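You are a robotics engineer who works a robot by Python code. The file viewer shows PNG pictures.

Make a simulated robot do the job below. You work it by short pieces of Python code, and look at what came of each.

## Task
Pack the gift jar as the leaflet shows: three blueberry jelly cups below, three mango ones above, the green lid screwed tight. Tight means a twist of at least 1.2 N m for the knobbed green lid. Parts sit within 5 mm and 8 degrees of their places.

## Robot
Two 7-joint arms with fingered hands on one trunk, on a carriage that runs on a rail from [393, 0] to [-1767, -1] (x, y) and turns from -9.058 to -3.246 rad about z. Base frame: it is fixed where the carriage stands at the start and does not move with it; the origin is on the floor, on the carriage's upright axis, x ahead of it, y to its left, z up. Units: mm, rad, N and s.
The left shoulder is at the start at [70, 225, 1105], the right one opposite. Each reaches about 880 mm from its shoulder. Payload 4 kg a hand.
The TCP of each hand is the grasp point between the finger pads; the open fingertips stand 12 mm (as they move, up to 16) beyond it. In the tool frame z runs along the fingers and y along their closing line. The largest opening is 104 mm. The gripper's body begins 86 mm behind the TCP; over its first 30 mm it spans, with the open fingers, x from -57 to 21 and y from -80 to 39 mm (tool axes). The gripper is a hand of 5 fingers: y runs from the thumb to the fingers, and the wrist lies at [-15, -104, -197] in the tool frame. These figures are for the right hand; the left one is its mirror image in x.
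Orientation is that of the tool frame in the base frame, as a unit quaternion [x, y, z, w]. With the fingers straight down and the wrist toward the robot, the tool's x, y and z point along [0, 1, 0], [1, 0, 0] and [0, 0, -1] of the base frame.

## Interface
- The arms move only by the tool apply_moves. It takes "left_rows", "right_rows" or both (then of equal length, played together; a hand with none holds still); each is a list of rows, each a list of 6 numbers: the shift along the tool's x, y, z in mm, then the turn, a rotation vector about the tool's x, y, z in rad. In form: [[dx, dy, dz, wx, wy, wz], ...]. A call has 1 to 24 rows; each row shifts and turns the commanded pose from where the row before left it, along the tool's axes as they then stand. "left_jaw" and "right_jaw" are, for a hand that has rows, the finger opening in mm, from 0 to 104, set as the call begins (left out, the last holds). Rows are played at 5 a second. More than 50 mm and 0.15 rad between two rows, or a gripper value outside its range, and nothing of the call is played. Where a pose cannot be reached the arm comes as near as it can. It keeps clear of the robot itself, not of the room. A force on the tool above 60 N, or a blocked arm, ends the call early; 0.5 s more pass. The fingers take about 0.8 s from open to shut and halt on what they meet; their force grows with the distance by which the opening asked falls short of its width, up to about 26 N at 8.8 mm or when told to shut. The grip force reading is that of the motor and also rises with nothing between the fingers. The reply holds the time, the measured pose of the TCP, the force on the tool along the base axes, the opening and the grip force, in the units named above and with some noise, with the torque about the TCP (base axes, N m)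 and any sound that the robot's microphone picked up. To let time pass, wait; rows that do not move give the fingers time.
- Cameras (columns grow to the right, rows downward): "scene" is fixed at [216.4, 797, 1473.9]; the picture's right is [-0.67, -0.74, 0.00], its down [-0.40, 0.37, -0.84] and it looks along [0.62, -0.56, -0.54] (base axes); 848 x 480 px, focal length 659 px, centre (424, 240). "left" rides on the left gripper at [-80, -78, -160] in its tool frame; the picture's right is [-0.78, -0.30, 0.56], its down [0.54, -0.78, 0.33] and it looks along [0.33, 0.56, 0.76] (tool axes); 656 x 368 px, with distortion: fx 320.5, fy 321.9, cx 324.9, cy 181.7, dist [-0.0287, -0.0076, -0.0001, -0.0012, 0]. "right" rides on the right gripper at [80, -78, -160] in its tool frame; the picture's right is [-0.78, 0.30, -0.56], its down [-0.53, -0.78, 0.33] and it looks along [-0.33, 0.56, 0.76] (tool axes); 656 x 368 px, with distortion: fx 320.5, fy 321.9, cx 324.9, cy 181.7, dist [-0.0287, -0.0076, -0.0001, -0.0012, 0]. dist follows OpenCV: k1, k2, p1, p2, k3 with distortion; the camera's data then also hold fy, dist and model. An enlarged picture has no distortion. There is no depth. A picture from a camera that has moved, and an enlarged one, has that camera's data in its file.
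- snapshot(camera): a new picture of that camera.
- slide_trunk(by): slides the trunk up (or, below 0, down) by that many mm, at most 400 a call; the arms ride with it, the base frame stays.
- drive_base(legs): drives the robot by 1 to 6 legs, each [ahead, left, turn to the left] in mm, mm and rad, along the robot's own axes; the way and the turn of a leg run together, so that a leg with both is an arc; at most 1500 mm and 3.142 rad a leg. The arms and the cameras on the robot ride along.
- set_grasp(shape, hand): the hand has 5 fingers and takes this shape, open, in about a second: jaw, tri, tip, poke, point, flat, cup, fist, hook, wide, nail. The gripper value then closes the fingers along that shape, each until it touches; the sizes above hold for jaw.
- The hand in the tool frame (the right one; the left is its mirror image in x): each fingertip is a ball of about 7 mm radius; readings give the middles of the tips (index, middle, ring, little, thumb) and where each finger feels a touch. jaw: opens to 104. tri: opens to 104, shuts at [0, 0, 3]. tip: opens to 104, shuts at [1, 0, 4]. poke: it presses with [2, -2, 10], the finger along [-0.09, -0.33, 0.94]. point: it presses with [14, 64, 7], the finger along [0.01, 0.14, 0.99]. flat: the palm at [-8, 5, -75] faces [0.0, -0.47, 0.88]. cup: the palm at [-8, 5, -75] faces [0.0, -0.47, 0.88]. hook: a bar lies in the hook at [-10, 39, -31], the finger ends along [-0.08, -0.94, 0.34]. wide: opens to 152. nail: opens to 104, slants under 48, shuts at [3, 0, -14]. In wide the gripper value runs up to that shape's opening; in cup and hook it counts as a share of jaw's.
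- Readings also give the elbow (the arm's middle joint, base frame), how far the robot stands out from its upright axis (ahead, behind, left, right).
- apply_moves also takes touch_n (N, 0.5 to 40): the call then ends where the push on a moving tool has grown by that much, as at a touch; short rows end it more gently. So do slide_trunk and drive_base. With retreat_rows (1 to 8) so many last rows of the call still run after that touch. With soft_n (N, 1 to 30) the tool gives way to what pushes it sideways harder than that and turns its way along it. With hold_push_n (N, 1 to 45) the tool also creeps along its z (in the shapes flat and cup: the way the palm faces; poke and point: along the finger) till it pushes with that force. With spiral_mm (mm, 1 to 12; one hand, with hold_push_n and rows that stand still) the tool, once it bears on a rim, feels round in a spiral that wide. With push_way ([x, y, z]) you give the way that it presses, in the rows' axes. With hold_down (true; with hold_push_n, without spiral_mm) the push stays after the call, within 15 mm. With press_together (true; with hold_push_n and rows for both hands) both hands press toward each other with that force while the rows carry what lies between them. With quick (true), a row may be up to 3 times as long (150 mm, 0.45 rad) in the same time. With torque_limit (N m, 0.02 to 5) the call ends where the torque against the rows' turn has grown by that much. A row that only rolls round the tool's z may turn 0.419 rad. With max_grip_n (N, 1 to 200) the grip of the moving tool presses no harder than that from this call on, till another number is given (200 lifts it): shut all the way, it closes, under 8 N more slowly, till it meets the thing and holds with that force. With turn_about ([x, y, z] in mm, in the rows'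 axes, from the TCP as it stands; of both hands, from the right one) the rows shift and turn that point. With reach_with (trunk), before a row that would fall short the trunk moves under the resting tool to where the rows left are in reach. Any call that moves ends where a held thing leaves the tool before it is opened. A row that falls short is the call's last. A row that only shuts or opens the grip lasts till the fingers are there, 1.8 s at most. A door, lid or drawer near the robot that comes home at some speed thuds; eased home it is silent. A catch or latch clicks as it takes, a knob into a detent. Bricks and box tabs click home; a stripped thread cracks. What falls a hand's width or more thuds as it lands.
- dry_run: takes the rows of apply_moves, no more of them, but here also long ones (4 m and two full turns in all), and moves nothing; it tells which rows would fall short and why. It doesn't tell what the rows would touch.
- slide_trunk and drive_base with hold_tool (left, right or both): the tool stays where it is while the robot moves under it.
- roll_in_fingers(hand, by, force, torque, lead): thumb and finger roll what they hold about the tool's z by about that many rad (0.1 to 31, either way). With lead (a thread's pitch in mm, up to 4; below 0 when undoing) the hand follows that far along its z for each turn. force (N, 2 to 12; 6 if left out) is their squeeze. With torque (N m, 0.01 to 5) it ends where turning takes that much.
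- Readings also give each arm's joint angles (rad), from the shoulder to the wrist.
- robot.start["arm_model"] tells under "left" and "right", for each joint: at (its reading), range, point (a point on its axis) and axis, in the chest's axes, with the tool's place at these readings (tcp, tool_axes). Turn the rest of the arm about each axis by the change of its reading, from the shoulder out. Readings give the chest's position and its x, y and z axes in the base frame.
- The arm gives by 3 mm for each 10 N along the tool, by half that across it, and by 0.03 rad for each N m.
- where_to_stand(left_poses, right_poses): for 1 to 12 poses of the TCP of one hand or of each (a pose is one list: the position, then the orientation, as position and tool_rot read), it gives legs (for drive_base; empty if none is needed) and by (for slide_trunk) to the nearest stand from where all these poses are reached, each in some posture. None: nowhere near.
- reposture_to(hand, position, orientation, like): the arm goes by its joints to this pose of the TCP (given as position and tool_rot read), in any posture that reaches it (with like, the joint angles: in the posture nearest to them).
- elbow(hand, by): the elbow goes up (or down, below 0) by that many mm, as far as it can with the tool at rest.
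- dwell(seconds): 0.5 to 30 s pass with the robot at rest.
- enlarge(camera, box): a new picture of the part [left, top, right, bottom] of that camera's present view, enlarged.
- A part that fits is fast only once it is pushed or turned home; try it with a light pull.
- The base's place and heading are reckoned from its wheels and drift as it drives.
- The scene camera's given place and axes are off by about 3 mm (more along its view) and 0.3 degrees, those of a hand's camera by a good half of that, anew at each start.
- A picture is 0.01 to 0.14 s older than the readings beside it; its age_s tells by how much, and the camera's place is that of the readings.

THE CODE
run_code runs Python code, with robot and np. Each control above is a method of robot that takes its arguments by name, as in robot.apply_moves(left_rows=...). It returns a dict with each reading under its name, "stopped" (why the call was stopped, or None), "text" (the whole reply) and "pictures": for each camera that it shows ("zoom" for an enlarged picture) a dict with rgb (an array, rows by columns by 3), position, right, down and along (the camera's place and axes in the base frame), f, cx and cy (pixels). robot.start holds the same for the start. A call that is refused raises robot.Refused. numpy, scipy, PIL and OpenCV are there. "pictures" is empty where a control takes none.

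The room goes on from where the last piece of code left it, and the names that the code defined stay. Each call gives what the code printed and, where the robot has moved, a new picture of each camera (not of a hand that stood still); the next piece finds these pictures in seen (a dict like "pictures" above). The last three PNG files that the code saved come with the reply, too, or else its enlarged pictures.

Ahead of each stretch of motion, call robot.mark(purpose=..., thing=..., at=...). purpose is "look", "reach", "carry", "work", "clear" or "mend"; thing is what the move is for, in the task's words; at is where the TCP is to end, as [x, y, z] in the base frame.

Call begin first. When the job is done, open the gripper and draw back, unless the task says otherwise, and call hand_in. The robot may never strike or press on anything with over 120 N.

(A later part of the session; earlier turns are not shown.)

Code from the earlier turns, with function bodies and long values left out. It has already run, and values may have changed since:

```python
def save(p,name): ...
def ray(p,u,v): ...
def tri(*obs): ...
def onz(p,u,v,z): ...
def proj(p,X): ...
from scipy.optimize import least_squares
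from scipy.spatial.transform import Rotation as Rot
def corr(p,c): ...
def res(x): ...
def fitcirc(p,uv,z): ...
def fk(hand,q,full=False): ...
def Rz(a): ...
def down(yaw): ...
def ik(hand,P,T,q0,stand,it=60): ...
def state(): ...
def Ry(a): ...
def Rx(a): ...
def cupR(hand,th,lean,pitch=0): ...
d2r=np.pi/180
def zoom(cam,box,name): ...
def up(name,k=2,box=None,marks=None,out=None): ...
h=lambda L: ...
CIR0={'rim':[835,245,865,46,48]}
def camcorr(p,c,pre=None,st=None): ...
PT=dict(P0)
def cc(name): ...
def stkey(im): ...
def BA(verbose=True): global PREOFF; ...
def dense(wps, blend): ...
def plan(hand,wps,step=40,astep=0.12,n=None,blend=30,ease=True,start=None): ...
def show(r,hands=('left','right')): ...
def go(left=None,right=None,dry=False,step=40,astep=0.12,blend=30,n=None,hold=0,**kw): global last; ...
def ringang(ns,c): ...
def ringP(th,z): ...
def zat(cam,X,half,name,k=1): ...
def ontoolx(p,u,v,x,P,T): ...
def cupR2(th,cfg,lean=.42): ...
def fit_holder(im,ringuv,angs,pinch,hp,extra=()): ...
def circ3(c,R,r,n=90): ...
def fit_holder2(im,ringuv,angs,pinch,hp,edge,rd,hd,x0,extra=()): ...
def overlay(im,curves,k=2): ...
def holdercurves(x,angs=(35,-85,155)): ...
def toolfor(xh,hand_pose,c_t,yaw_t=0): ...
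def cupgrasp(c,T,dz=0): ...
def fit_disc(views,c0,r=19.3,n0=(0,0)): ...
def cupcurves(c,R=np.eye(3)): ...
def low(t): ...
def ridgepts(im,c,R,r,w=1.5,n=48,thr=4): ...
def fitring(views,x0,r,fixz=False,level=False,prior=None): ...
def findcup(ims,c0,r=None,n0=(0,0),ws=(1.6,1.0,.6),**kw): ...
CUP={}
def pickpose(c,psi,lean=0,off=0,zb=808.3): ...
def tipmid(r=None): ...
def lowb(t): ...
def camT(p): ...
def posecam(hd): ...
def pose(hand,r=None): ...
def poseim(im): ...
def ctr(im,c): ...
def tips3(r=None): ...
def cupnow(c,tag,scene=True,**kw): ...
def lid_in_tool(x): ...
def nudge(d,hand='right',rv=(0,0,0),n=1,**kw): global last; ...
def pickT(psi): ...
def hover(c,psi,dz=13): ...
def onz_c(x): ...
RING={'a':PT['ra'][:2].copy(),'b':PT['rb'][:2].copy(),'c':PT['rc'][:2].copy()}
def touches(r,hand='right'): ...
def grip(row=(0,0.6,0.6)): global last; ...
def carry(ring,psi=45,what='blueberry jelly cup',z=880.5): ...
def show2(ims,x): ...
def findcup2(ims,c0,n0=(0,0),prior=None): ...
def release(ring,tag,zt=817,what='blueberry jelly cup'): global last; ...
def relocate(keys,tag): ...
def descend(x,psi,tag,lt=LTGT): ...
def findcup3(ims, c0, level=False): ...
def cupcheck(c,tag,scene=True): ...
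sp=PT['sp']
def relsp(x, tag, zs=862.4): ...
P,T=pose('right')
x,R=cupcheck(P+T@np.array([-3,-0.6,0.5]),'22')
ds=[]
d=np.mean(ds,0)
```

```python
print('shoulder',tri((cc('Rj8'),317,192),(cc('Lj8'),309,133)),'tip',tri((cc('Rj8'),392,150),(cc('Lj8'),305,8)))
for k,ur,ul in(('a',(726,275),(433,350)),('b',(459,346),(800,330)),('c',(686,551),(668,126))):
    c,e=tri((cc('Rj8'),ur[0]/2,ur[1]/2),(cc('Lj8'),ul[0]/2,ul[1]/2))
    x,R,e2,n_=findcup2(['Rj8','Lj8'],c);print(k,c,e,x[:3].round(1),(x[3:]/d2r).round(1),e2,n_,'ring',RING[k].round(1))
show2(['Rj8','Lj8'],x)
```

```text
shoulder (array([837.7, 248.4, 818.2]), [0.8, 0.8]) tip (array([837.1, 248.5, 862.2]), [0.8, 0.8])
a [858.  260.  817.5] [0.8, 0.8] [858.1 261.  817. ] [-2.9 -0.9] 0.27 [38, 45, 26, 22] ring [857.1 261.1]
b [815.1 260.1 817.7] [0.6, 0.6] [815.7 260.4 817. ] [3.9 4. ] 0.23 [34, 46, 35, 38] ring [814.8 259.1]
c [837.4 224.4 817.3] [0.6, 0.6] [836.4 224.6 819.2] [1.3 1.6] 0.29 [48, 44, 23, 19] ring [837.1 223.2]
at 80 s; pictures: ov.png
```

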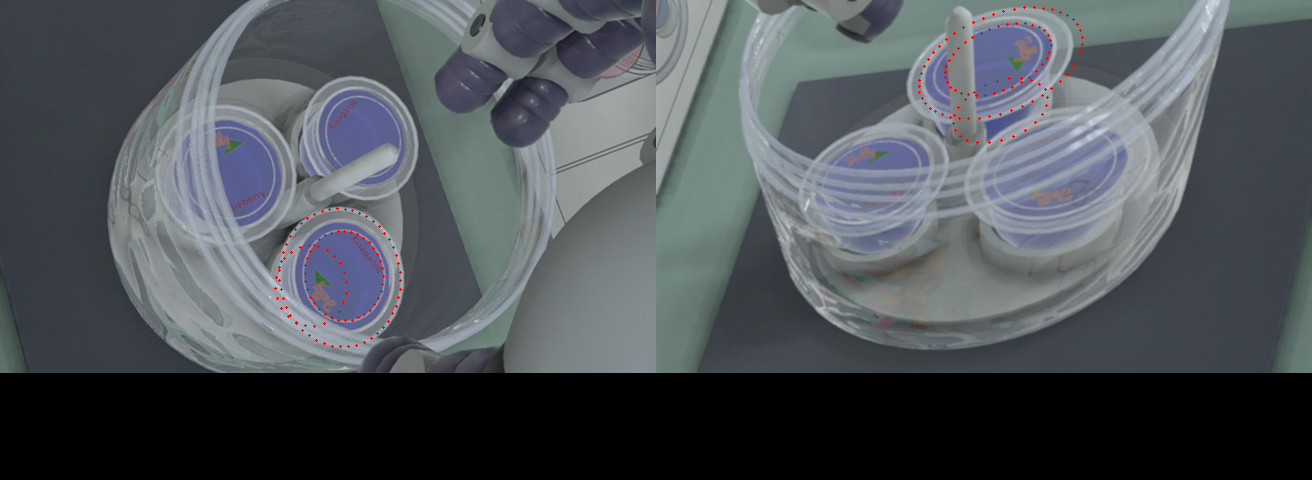

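```python
PC=(PT['pr0']+PT['pr1']+PT['pr2'])/3;HC=(PT['ra']+PT['rb']+PT['rc'])/3
aP=ringang(['pr0','pr1','pr2'],PC)[0];aW=ringang(['ra','rb','rc'],HC)[0];print(PC,PT['pt'],aP,HC,aW)
relocate(['m1','m2','m3'],'13')
P,T=pose('right');g=hover(CUP['m3'],30,14)
tl=np.array([897.3,436.3,819.5])
robot.mark(purpose='reach',thing='pink holder',at=tl.tolist())
r=go(left=[(tl+[0,0,35],down(-0.45)),(tl,down(-0.45))],right=[(P+[0,0,14],T),([820,130,890],T),(g[0]+[0,15,25],g[1]),g],right_jaw=43,left_jaw=30,step=34,blend=14,hold=1)
zat('left',[897,436,808],110,'Lp1',2);zat('scene',[897,436,815],60,'Sp1')
```

```text
[897.2276 436.1897 793.0832] [897.2911 436.187  824.0538] -31.137222409102367 [836.3039 247.7875 799.6297] 32.27616119323786
m1 [792.5 122.9 811.6] 0.31 [26]
m2 [854.3  12.6 811.6] 0.16 [41]
m3 [794.7 -42.  811.6] 0.1 [36]
t 82.9 stopped None
left pos [896.0, 436.0, 818.7] F [-0.4, 1.0, 0.8] M [-0.02, -0.02, 0.0] gap 29.6 grip 0.0 q [1.41, 0.937, -1.588, 1.354, 1.726, -0.792, -0.358] tips [-0.2, 22.2, 3.5] [0.1, -23.0, 3.3]
right pos [792.1, -42.6, 825.3] F [0.4, 0.1, 0.9] M [0.02, 0.03, -0.01] gap 43.4 grip 0.0 q [1.667, 0.955, -2.007, 2.358, -2.482, 1.063, -1.744] tips [7.7, 28.9, 3.8] [-0.7, -29.9, 3.3]
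  > left joints allow a turn about the tool's z of: [1.222, -3.142]
  > right joints allow a turn about the tool's z of: [5.411, -0.698]
left miss [-0.3 -0.9 -1. ] [ 0.     0.003 -0.004]
right miss [-0.2 -0.6 -0.8] [ 0.005 -0.001  0.007]
at 83 s; pictures: scene, right, left, S13.png, Lp1.png, Sp1.png
```

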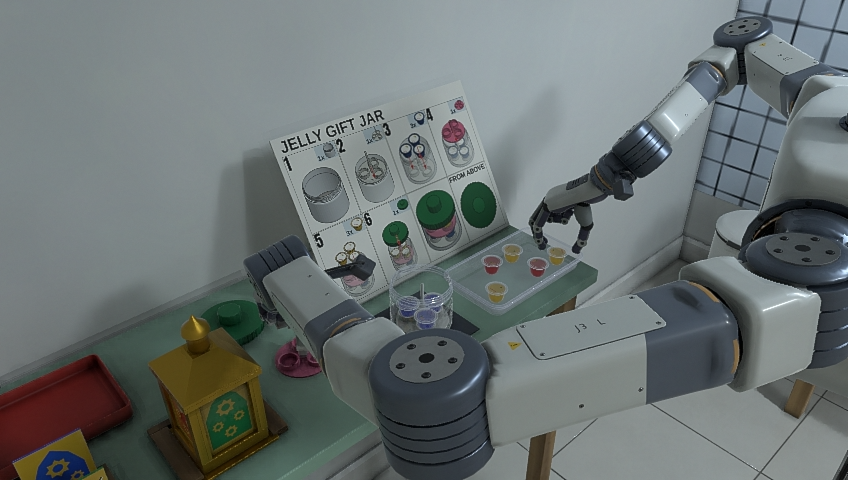

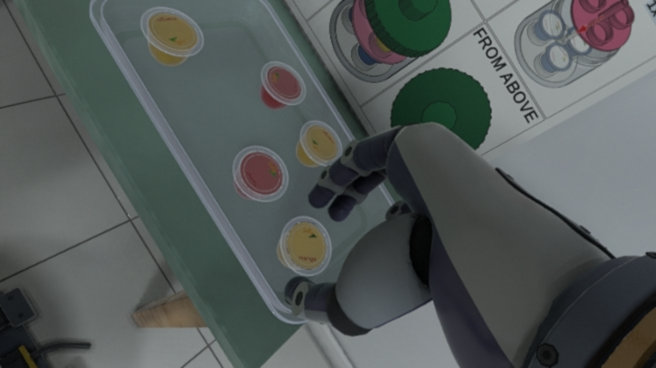

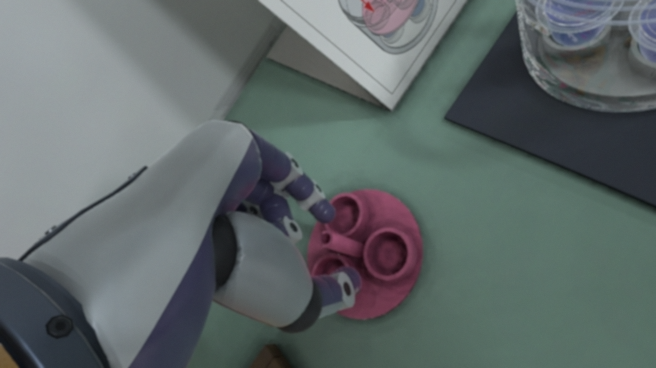

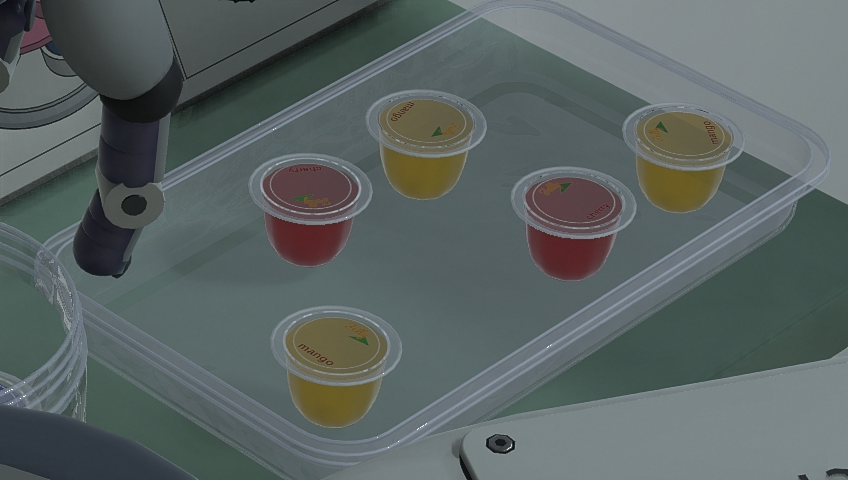

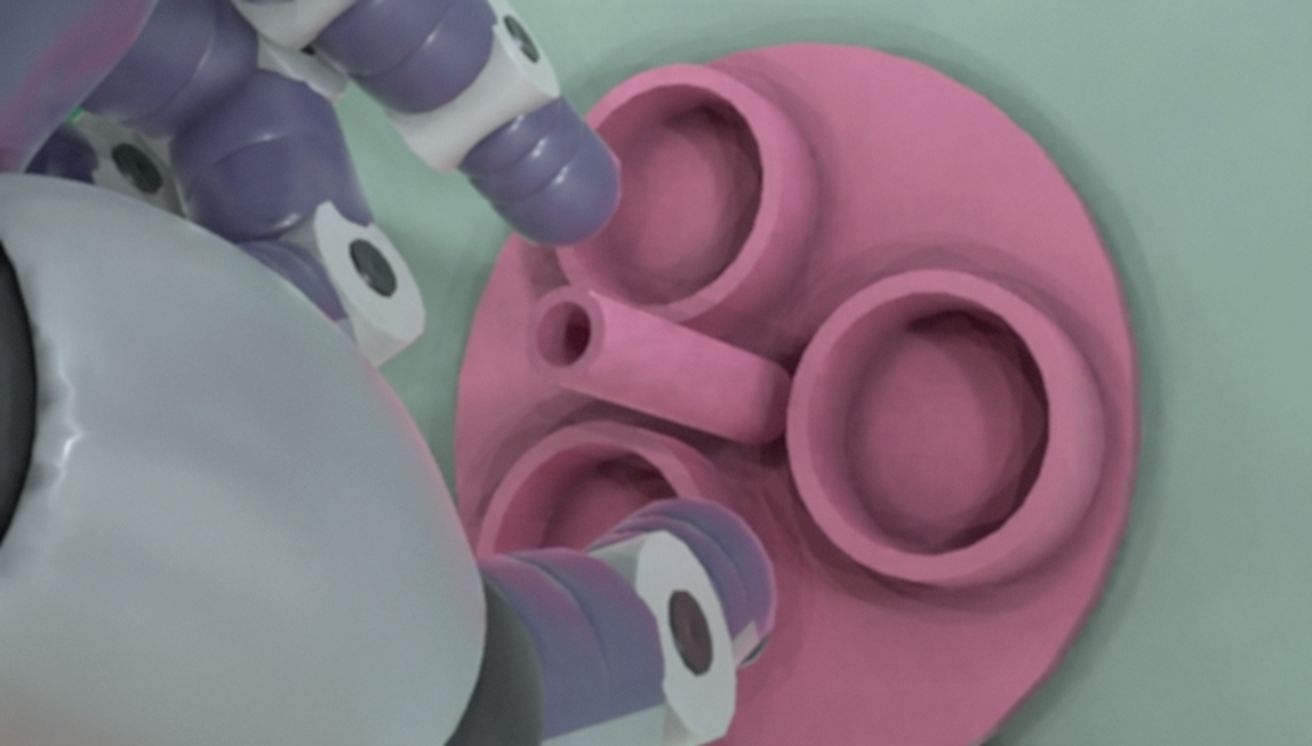

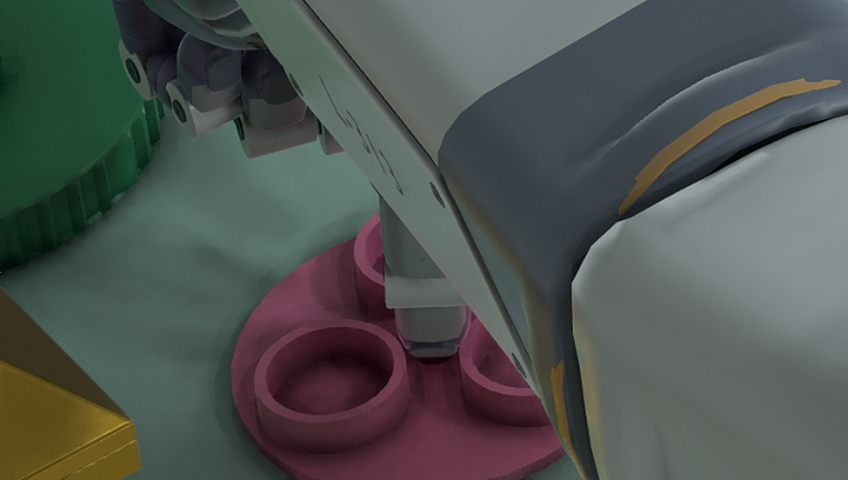

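```python
Pl,Tl=pose('left');X=onz(cc('Lp1'),282.5,166,824.1);t=Tl.T@(X-Pl);print(X,t,onz(cc('Lp1'),459,213.5,793.1),PT['pr1'])
dx,dy=np.clip(t[:2]-[0,0.3],-2.5,2.5)
last=robot.apply_moves(left_rows=[[float(dx),float(dy),0,0,0,0],[0]*6],left_jaw=0,max_grip_n=10);show(last,['left'])
if last['left_gripper_force']<7: last=robot.apply_moves(left_rows=[[0]*6],left_jaw=0,max_grip_n=10);show(last,['left'])
zat('left',[897,436,808],110,'Lp2',2)
```

```text
[897.5801 435.4482 824.1   ] [ 0.2255  0.4645 -5.5839] [876.242  424.8535 793.1   ] [875.6344 424.4862 793.1225]
t 85.1 stopped None
left pos [896.9, 437.2, 818.7] F [0.0, -0.8, -0.2] M [0.01, -0.01, -0.02] gap 4.1 grip 9.9 q [1.408, 0.937, -1.587, 1.351, 1.728, -0.792, -0.361] tips [-0.8, 7.0, 3.5] [0.0, -12.0, 3.6]
  > left_touch: [[-1.4, 3.2, 4.1], -, -, -, [-0.3, -6.4, 2.8]]
  > left joints allow a turn about the tool's z of: [1.222, -3.142]
at 85 s; pictures: scene, left, Lp2.png
```

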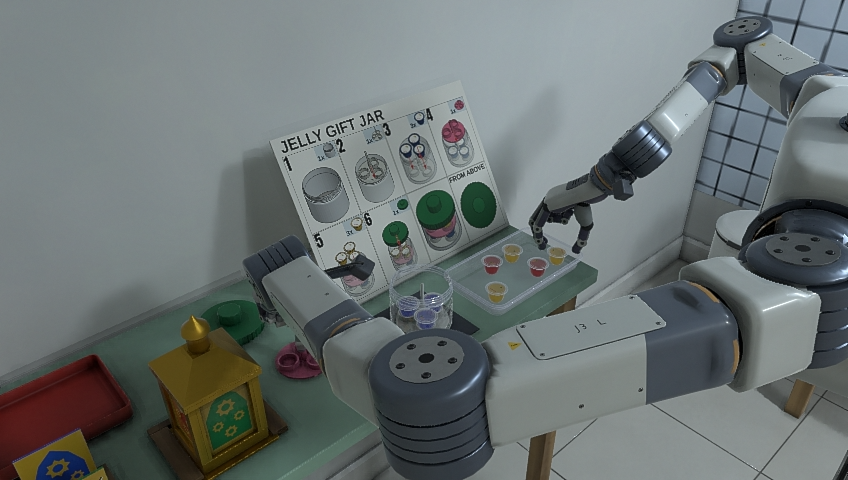

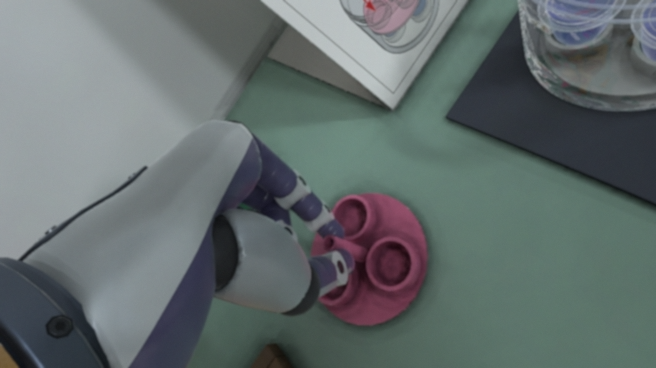

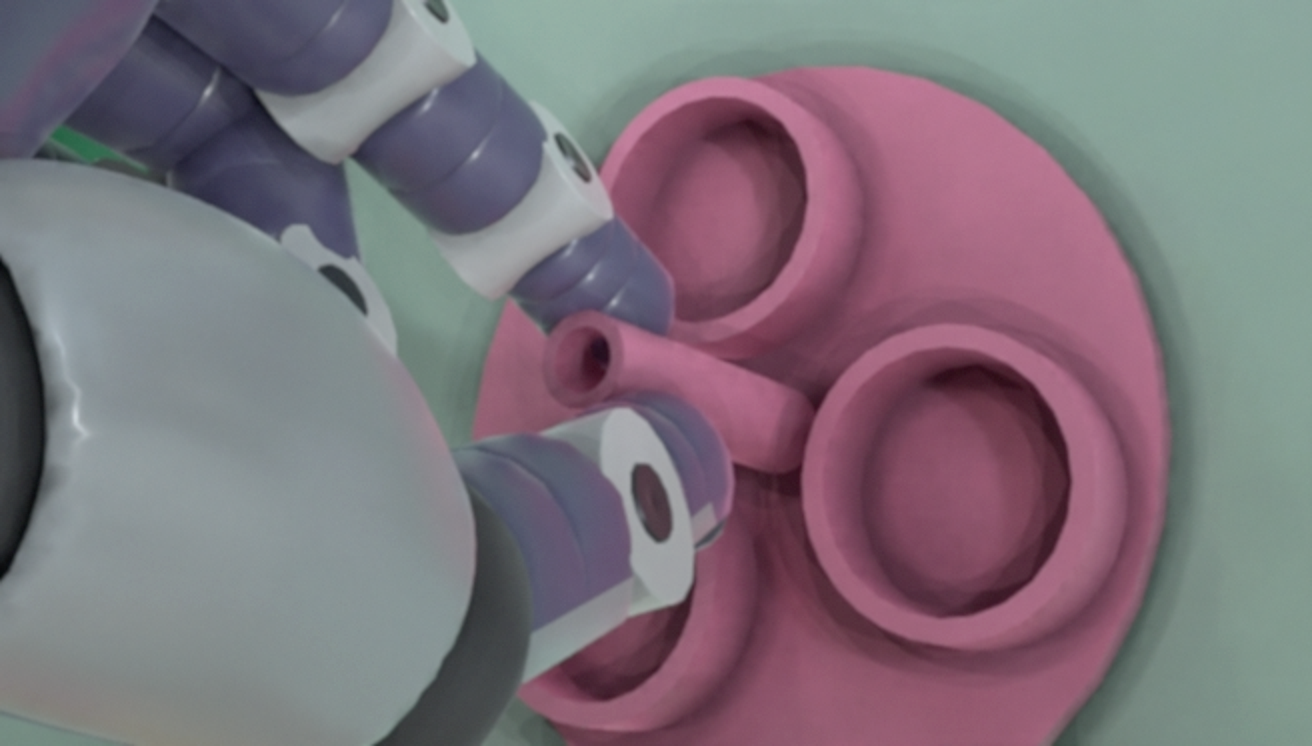

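```python
Pl,Tl=pose('left')
a1=np.arctan2(*(onz(cc('Lp2'),468,242,793.1)-onz(cc('Lp2'),291,179,824.1))[[1,0]])/d2r;print('ring 1 angle now',a1)
yawP=-0.45+(aW-(a1+120))*d2r;print(yawP)
Tg=down(yawP);tg=np.array([HC[0],HC[1],912.0])-Tg@[-0.8,-1.8,0]
robot.mark(purpose='carry',thing='pink holder',at=[HC[0],HC[1],857])
r=go(left=[(Pl+[0,0,55],Tl),([880,390,922],down(-0.2)),(tg+[0,0,10],Tg),(tg,Tg)],step=35,blend=22,hold=1)
zat('left',[*HC[:2],868],160,'Lp3',2);zat('scene',[*HC[:2],875],60,'Sp3');zoom('right',[60,0,330,150],'Rp3')
```

```text
ring 1 angle now -160.669236610756
0.8231373658567342
t 88.3 stopped None
left pos [836.2, 250.2, 911.6] F [0.8, 0.1, -0.8] M [0.03, -0.01, 0.0] gap 5.4 grip 9.2 q [1.679, 0.569, -1.674, 1.918, 1.04, -1.73, 1.913] tips [-0.8, 7.0, 3.5] [-1.4, -10.5, 2.2]
  > left_touch: [[-1.5, 3.2, 4.4], -, -, -, [-0.4, -5.5, 3.2]]
  > left joints allow a turn about the tool's z of: [4.363, -1.396]
left miss [-1.   0.5  1.2] [0.002 0.005 0.002]
at 88 s; pictures: scene, left, Lp3.png, Sp3.png, Rp3.png
```

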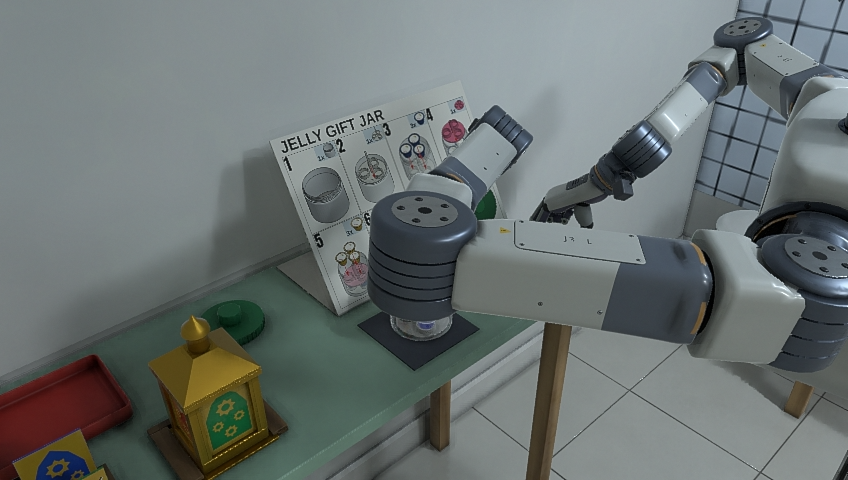

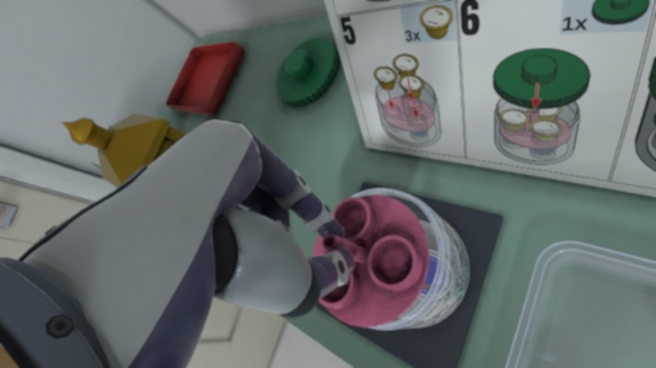

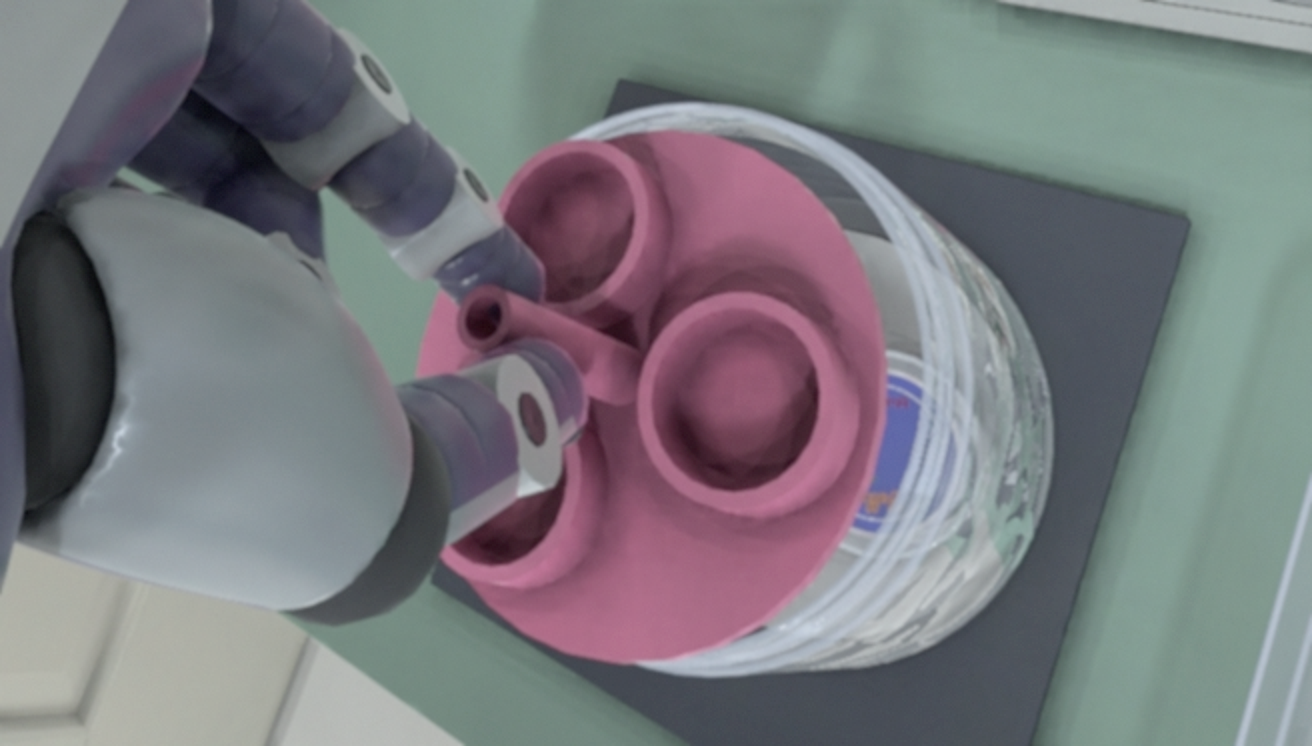

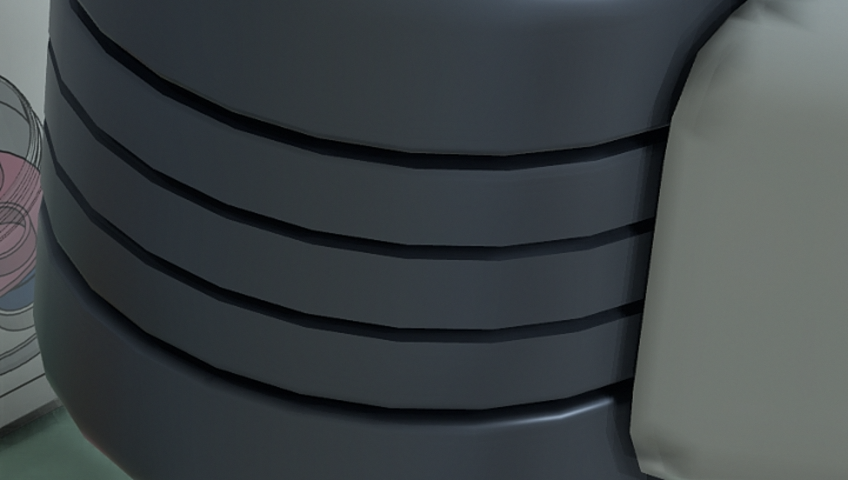

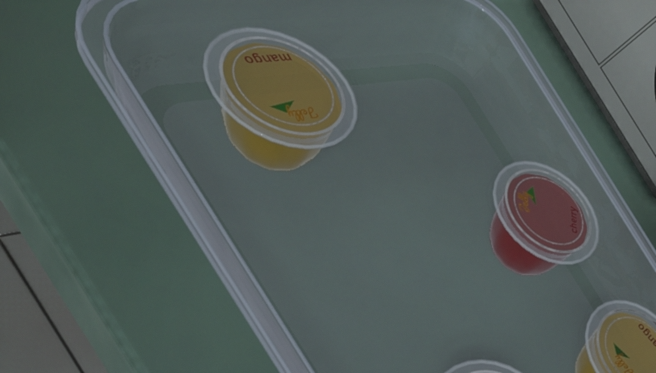

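```python
def fitpink(im,top,rings,disc,x0,prior=None,rd=43.3,ri=13.4,hd=2.4):
    p=cc(im)
    def f(x):
        c=x[:3];R=Rot.from_rotvec([x[3],x[4],0]).as_matrix()@Rz(x[5]);r=[]
        def loc(u,v,z):
            o,d=ray(p,u,v);o=R.T@(o-c);d=R.T@d;return (o+d*(z-o[2])/d[2])[:2]
        r+=list(loc(*top,43.3)/0.2)
        for a,uv in rings:
            for u,v in uv: r.append((np.linalg.norm(loc(u,v,12.3)-24.6*np.array([np.cos(a*d2r),np.sin(a*d2r)]))-ri)/0.3)
        for u,v in disc: r.append((np.linalg.norm(loc(u,v,hd))-rd)/0.4)
        if prior: r+=list(prior(c,R))
        return r
    s=least_squares(f,x0,x_scale=[1,1,1,.03,.03,.03]);print(im,s.x[:3].round(2),(s.x[3:]/d2r).round(1),'rms',np.sqrt(np.mean(s.fun**2)).round(2));return s.x
R1=[(0,h([(685,83),(763,180),(730,260),(660,305),(600,125)])),(-120,h([(935,288),(806,420),(925,555),(1048,420),(845,325),(1015,325),(840,517),(1010,520)])),(120,h([(598,441),(530,465),(665,475),(498,530)]))]
D1=h([(820,42),(950,78),(1060,168),(1120,280),(1141,400),(1120,540),(1060,665),(990,738),(455,440),(478,300)])
R3=[(0,h([(575,153),(635,215),(600,280),(555,303),(510,205)])),(-120,h([(742,309),(660,395),(735,491),(818,400),(685,335),(798,335),(683,465),(797,462)])),(120,h([(566,480),(540,540),(495,566),(455,548)]))]
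D3=h([(670,130),(760,152),(835,217),(875,300),(887,380),(865,495),(815,575),(740,640),(630,663),(540,643),(480,595),(416,375),(435,300)])
x1=fitpink('Lp1',(282.5,166),R1,D1,np.r_[897,436,781,0,0,-31*d2r])
x1=fitpink('Lp1',(282.5,166),R1,D1,x1,prior=lambda c,R:[(c[2]-780.8)/.2])
Pl,Tl=pose('left');P2,T2=poseim('Lp2');hp=(P2+T2@[-0.85,-1.6,3.5])[2]-780.8;print('pinch height',hp)
x3=fitpink('Lp3',(242,158.5),R3,D3,np.r_[836,248,874,0,0,32*d2r])
x3=fitpink('Lp3',(242,158.5),R3,D3,x3,prior=lambda c,R:[((c+R[:,2]*hp)-(Pl+Tl@[-0.95,-1.2,3.8]))[2]/.3])
print('pinch pt',Pl+Tl@[-0.95,-1.2,3.8])
print('mat here',onz(cc('Lp3'),309.5,39,783).round(1),PT['mfl'].round(1),onz(cc('Lp3'),595,108,783).round(1),PT['mfr'].round(1),onz(cc('Lp3'),216,291,783).round(1),PT['mnl'].round(1))
k=CIR0['rim2'];overlay('Lp3',holdercurves(x3,(0,-120,120))+[circ3(k[:3],np.eye(3),k[3],120)])
```

```text
Lp1 [897.94 435.73 780.74] [  0.3  -0.3 -31.3] rms 0.74
Lp1 [897.91 435.72 780.79] [  0.4  -0.3 -31.3] rms 0.72
pinch height 34.230201985207486
Lp3 [833.39 245.67 875.72] [-2.1  2.6 38. ] rms 1.46
Lp3 [833.38 245.83 875.45] [-2.1  2.6 38. ] rms 1.44
pinch pt [835.8042 248.5829 909.4474]
mat here [901.8 330.4 783. ] [902.2 330.6 782.8] [902.6 190.7 783. ] [902.3 191.1 782.9] [762.4 329.5 783. ] [763.1 330.  783. ]
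at 88 s; pictures: ov.png
```

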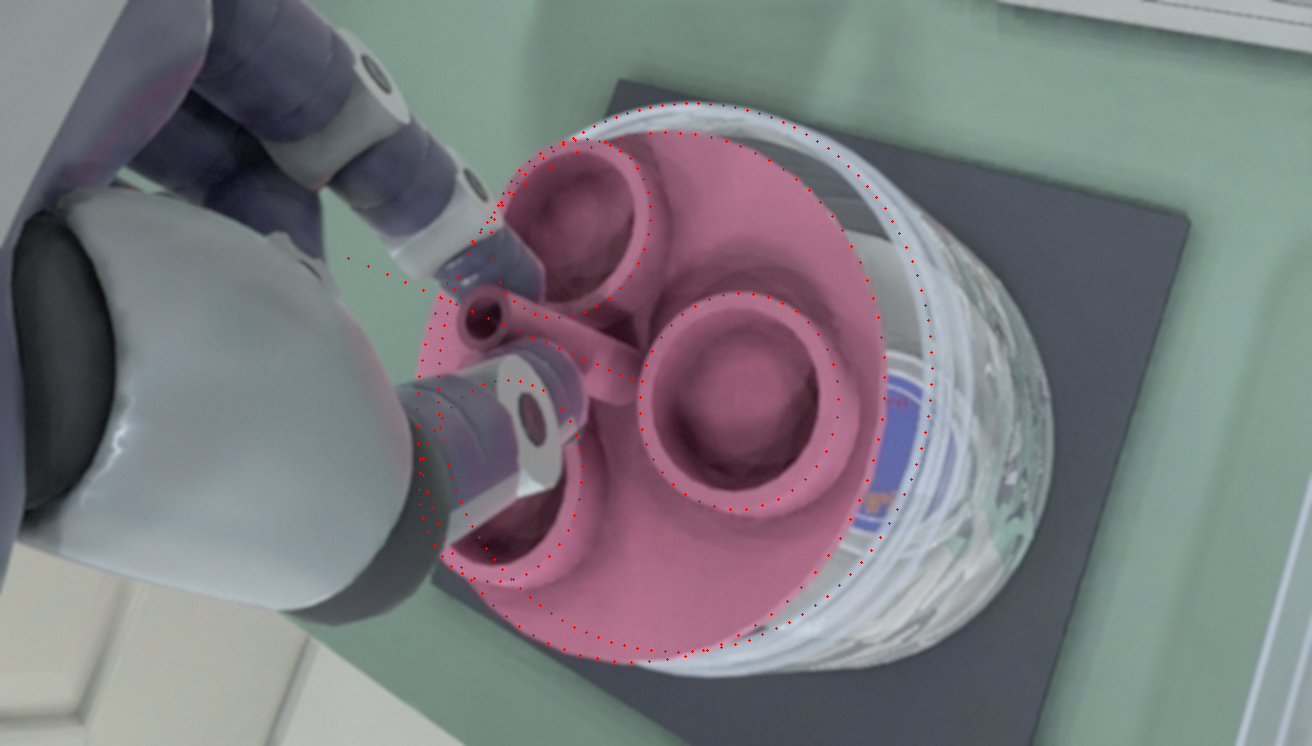

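```python
SP=np.array([836.5,247.8])
w1=toolfor(x3,(Pl,Tl),[*SP,868.5],aW*d2r)
r=go(left=[w1],n=3,hold=1)
zat('left',[*HC[:2],862],160,'Lp4',2)
P4,T4=pose('left')
# the holder rides with the camera: carry the fit over
R3m=Rot.from_rotvec([x3[3],x3[4],0]).as_matrix()@Rz(x3[5]);c4=P4+T4@Tl.T@(x3[:3]-Pl);R4=T4@Tl.T@R3m
print(c4,R4[:,2],np.arctan2(R4[1,0],R4[0,0])/d2r)
x4=np.r_[c4,-R4[1,2],R4[0,2],np.arctan2(R4[1,0],R4[0,0])]
k=CIR0['rim2'];overlay('Lp4',holdercurves(x4,(0,-120,120))+[circ3(k[:3],np.eye(3),k[3],120),np.array([PT['mfl'],PT['mfr'],PT['mnl']])])
```

```text
t 89.4 stopped None
left pos [838.4, 250.8, 905.9] F [1.0, 0.2, 0.1] M [-0.01, 0.01, -0.03] gap 5.4 grip 10.3 q [1.674, 0.592, -1.703, 1.97, 0.951, -1.677, 1.869] tips [-0.8, 7.0, 3.5] [-1.4, -10.5, 2.2]
  > left_touch: [[-1.2, 3.2, 4.3], -, -, -, [-1.1, -5.6, 3.2]]
  > left joints allow a turn about the tool's z of: [4.363, -1.396]
left miss [ 0.7 -0.4 -0.4] [-0.002  0.002 -0.001]
[837.0956 247.3451 868.0667] [0.0022 0.002  0.9999] 32.204492440096224
at 89 s; pictures: scene, left, Lp4.png, ov.png
```

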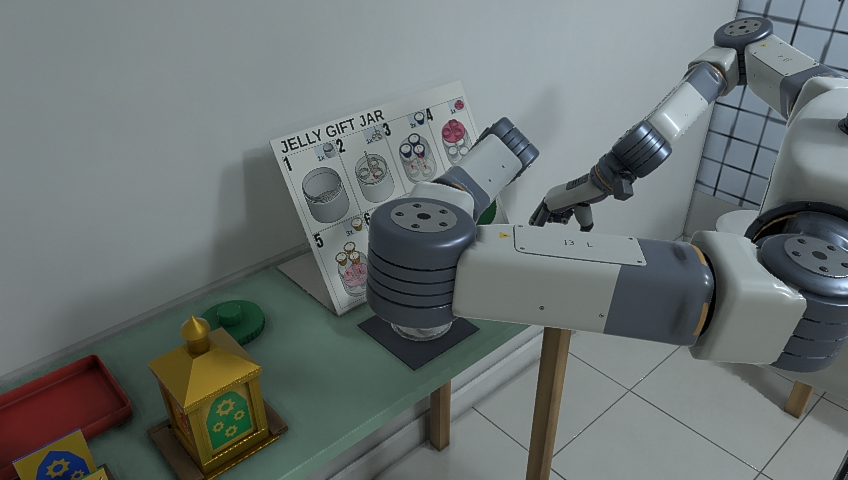

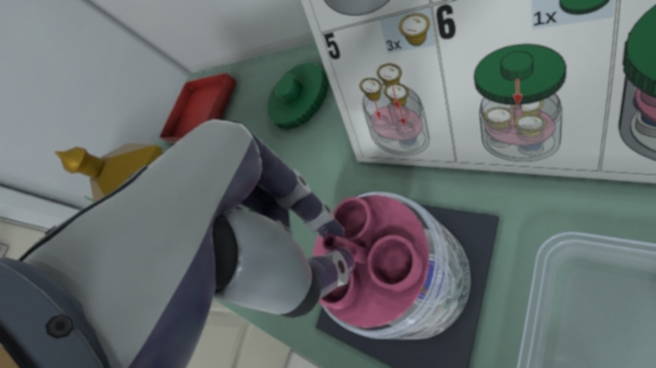

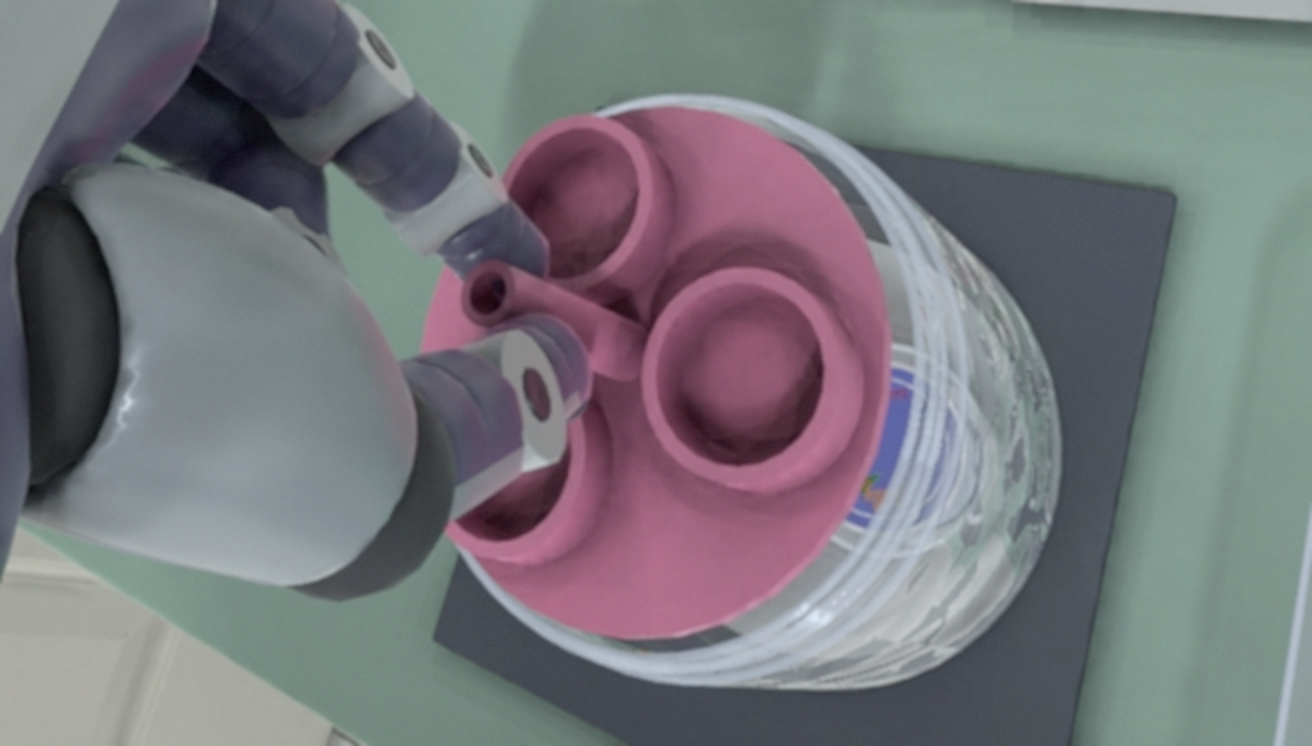

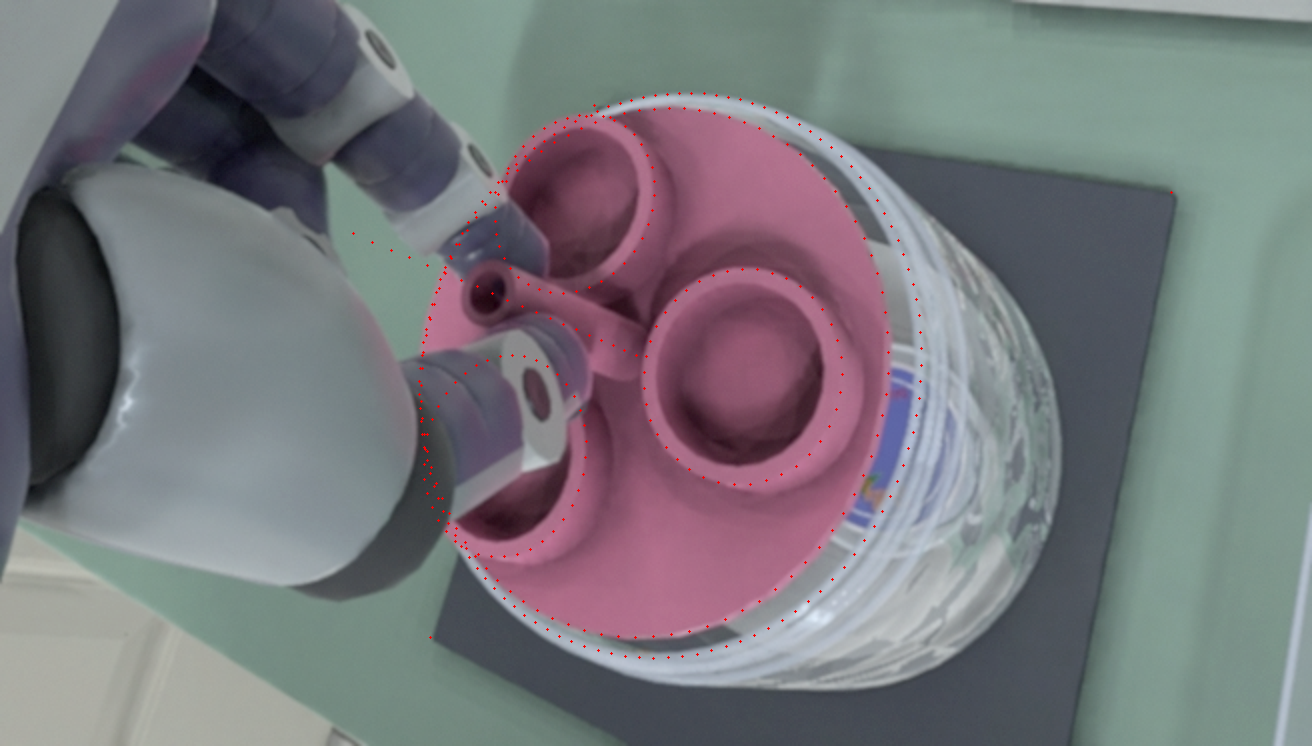

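```python
ds=[(-0.7,0.3,-2)]+[(0,0,-2)]*4+[(0,0,-4.5)]*8+[(0,0,-2)]*4
last=robot.apply_moves(left_rows=[[*(T4.T@np.array(d,float)).tolist(),0,0,0] for d in ds],touch_n=2.5);show(last,['left'])
P5,T5=pose('left');print('base z',c4[2]+P5[2]-P4[2],P5-P4)
zat('left',[*HC[:2],835],160,'Lp5',2)
```

```text
t 91.5 stopped stopped in row 8 (left hand): the force on the tool changed by as much as was asked; the commanded pose now lies on the row's line, as far along as the tool got
left pos [837.6, 252.6, 892.3] F [0.3, 0.2, 1.8] M [0.01, 0.02, -0.01] gap 4.8 grip 9.6 q [1.644, 0.593, -1.714, 1.969, 0.922, -1.665, 1.878] tips [-2.5, 8.3, 5.0] [-1.6, -9.7, 2.3]
  > left_touch: [[-1.8, 3.4, 3.3], -, -, -, [-0.2, -5.2, 4.0]]
  > left joints allow a turn about the tool's z of: [4.363, -1.396]
  > stopped in row 8 (left hand): the force on the tool changed by as much as was asked; the commanded pose now lies on the row's line, as far along as the tool got
base z 856.7511200043953 [ -0.9021   2.5942 -11.3156]
at 91 s; pictures: scene, left, Lp5.png
```

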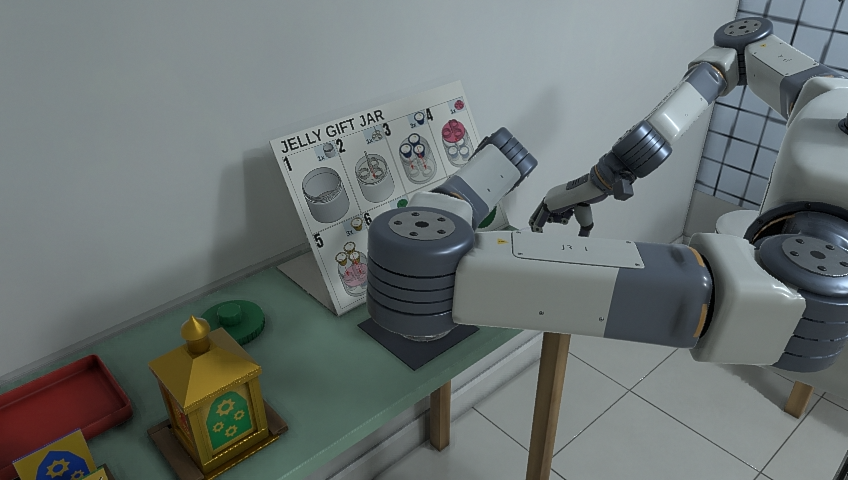

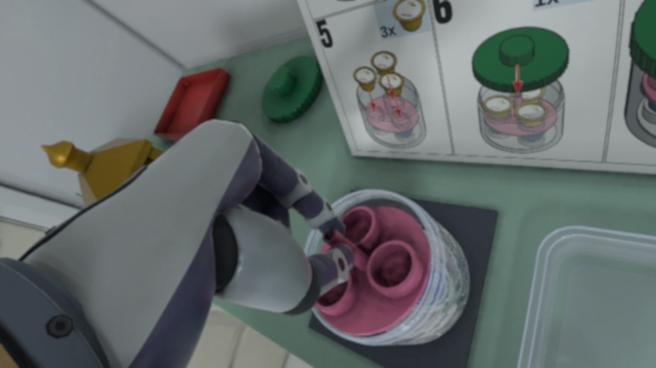

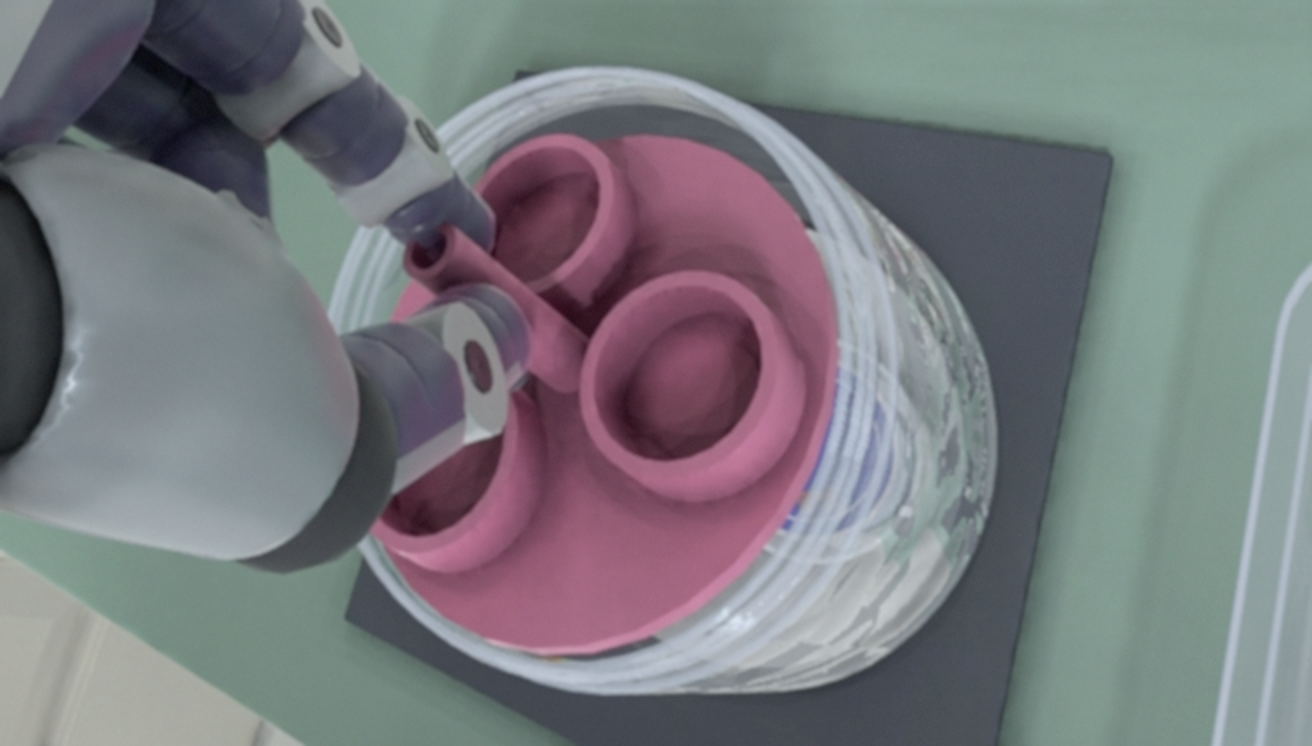

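```python
R5=[(0,h([(555,147),(600,200),(575,258),(540,279),(490,190)])),(-120,h([(690,284),(596,385),(660,461),(762,350),(625,312),(745,305),(615,440),(735,425)])),(120,h([(505,435),(480,500),(425,537),(385,515)]))]
D5=h([(640,134),(730,155),(805,225),(837,330),(820,460),(770,550),(690,612),(560,650),(480,633),(410,580),(395,305)])
x5=fitpink('Lp5',(216,127.5),R5,D5,np.r_[836,248,858,0,.2,32*d2r])
R5m=Rot.from_rotvec([x5[3],x5[4],0]).as_matrix()@Rz(x5[5]);print('axis',R5m[:,2],'pinch',P5+T5@[-1,-0.9,3.6],'model',x5[:3]+R5m[:,2]*hp)
k=fitcirc(cc('Lp5'),h([(600,70),(500,92),(690,85),(780,160),(841,330),(830,450),(780,555),(700,630),(600,668),(500,660),(420,610),(335,295)]),864.4);print('rim in this picture',k)
E=circ3(x5[:3],R5m,43.3,36);i=np.argmax(E[:,2]);print('highest edge',E[i],np.linalg.norm(E[i,:2]-k[0]))
print(np.c_[np.arctan2(E[:,1]-k[0][1],E[:,0]-k[0][0])/d2r,np.linalg.norm(E[:,:2]-k[0],axis=1),E[:,2]][::3].round(1))
print('mat here',onz(cc('Lp5'),257.5,35.5,783).round(1),PT['mfl'].round(1),onz(cc('Lp5'),556,77,783).round(1),PT['mfr'].round(1),onz(cc('Lp5'),173,309,783).round(1),PT['mnl'].round(1))
overlay('Lp5',holdercurves(x5,(0,-120,120))+[circ3(np.r_[k[0],864.4],np.eye(3),k[1],120)])
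```

```text
Lp5 [831.25 246.61 856.94] [-6.9 10.9 32.1] rms 1.69
axis [0.1883 0.1187 0.9749] pinch [837.5627 251.5721 891.1108] model [837.6909 250.671  890.3081]
rim in this picture (array([833.7, 249.5]), np.float64(47.4), np.float64(0.65))
highest edge [795.4803 224.1846 866.5734] 45.84334479202935
[[  30.4   38.6  847.3]
 [  64.    38.8  848.6]
 [  96.4   40.3  852.1]
 [ 127.    42.3  856.9]
 [ 156.3   44.   861.7]
 [-175.    45.1  865.3]
 [-146.5   45.8  866.6]
 [-118.3   46.2  865.3]
 [ -90.5   45.9  861.8]
 [ -62.6   44.6  857. ]
 [ -33.6   42.4  852.1]
 [  -2.6   40.1  848.6]]
mat here [902. 333. 783.] [902.2 330.6 782.8] [902.5 191.9 783. ] [902.3 191.1 782.9] [762.4 331.5 783. ] [763.1 330.  783. ]
at 91 s; pictures: ov.png
```

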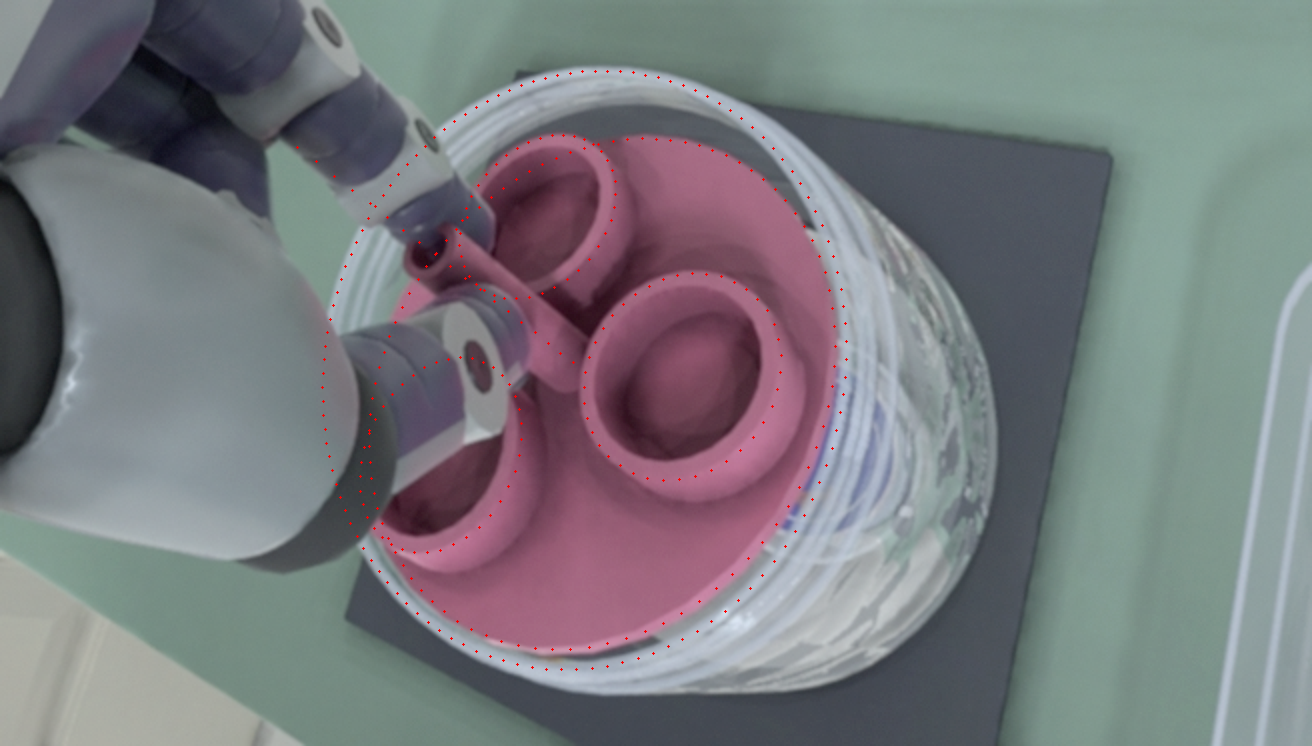

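```python
def holder_to(xh,hp_,c_t,frac,yaw=None):
    R=Rot.from_rotvec([xh[3],xh[4],0]).as_matrix()@Rz(xh[5]);Rt=Rot.from_rotvec([xh[3]*frac,xh[4]*frac,0]).as_matrix()@Rz(xh[5] if yaw is None else yaw)
    return np.array(c_t)+Rt@R.T@(hp_[0]-xh[:3]),Rt@R.T@hp_[1]
jc=k[0]
wa=holder_to(x5,(P5,T5),[jc[0]+0.2,jc[1]-0.2,858.0],0.9);wb=holder_to(x5,(P5,T5),[jc[0]+0.2,jc[1]-0.2,856.0],0.45)
wc=holder_to(x5,(P5,T5),[jc[0],jc[1],850],0);wd=holder_to(x5,(P5,T5),[jc[0],jc[1],816],0)
go(left=[wa,wb,wc,wd],dry=True,step=5,astep=.04,blend=0)
robot.mark(purpose='mend',thing='pink holder',at=wd[0].round(1).tolist())
rows=plan('left',[wa],n=2,ease=False,start=(P5,T5))+plan('left',[wb],n=3,ease=False,start=wa)
last=robot.apply_moves(left_rows=rows,touch_n=3);show(last,['left'])
zat('left',[*HC[:2],835],160,'Lp6',2)
```

```text
14 every row is in reach
left fingertips at the last pose, as now bent (base frame): [[841.0, 254.0, 849.0], [812.0, 246.0, 906.0], [798.0, 256.0, 913.0], [788.0, 264.0, 917.0], [827.0, 243.0, 847.0]]
t 92.8 stopped None
left pos [835.8, 250.4, 891.8] F [-0.1, -0.2, 0.4] M [-0.01, 0.01, 0.01] gap 4.9 grip 10.2 q [1.639, 0.581, -1.756, 2.035, 0.789, -1.714, 1.963] tips [-1.3, 6.6, 4.3] [-0.6, -10.9, 2.4]
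  > left_touch: [[-2.2, 2.6, 3.6], -, -, -, [-2.2, -5.4, 3.0]]
  > left joints allow a turn about the tool's z of: [4.538, -1.222]
at 93 s; pictures: scene, left, Lp6.png
```

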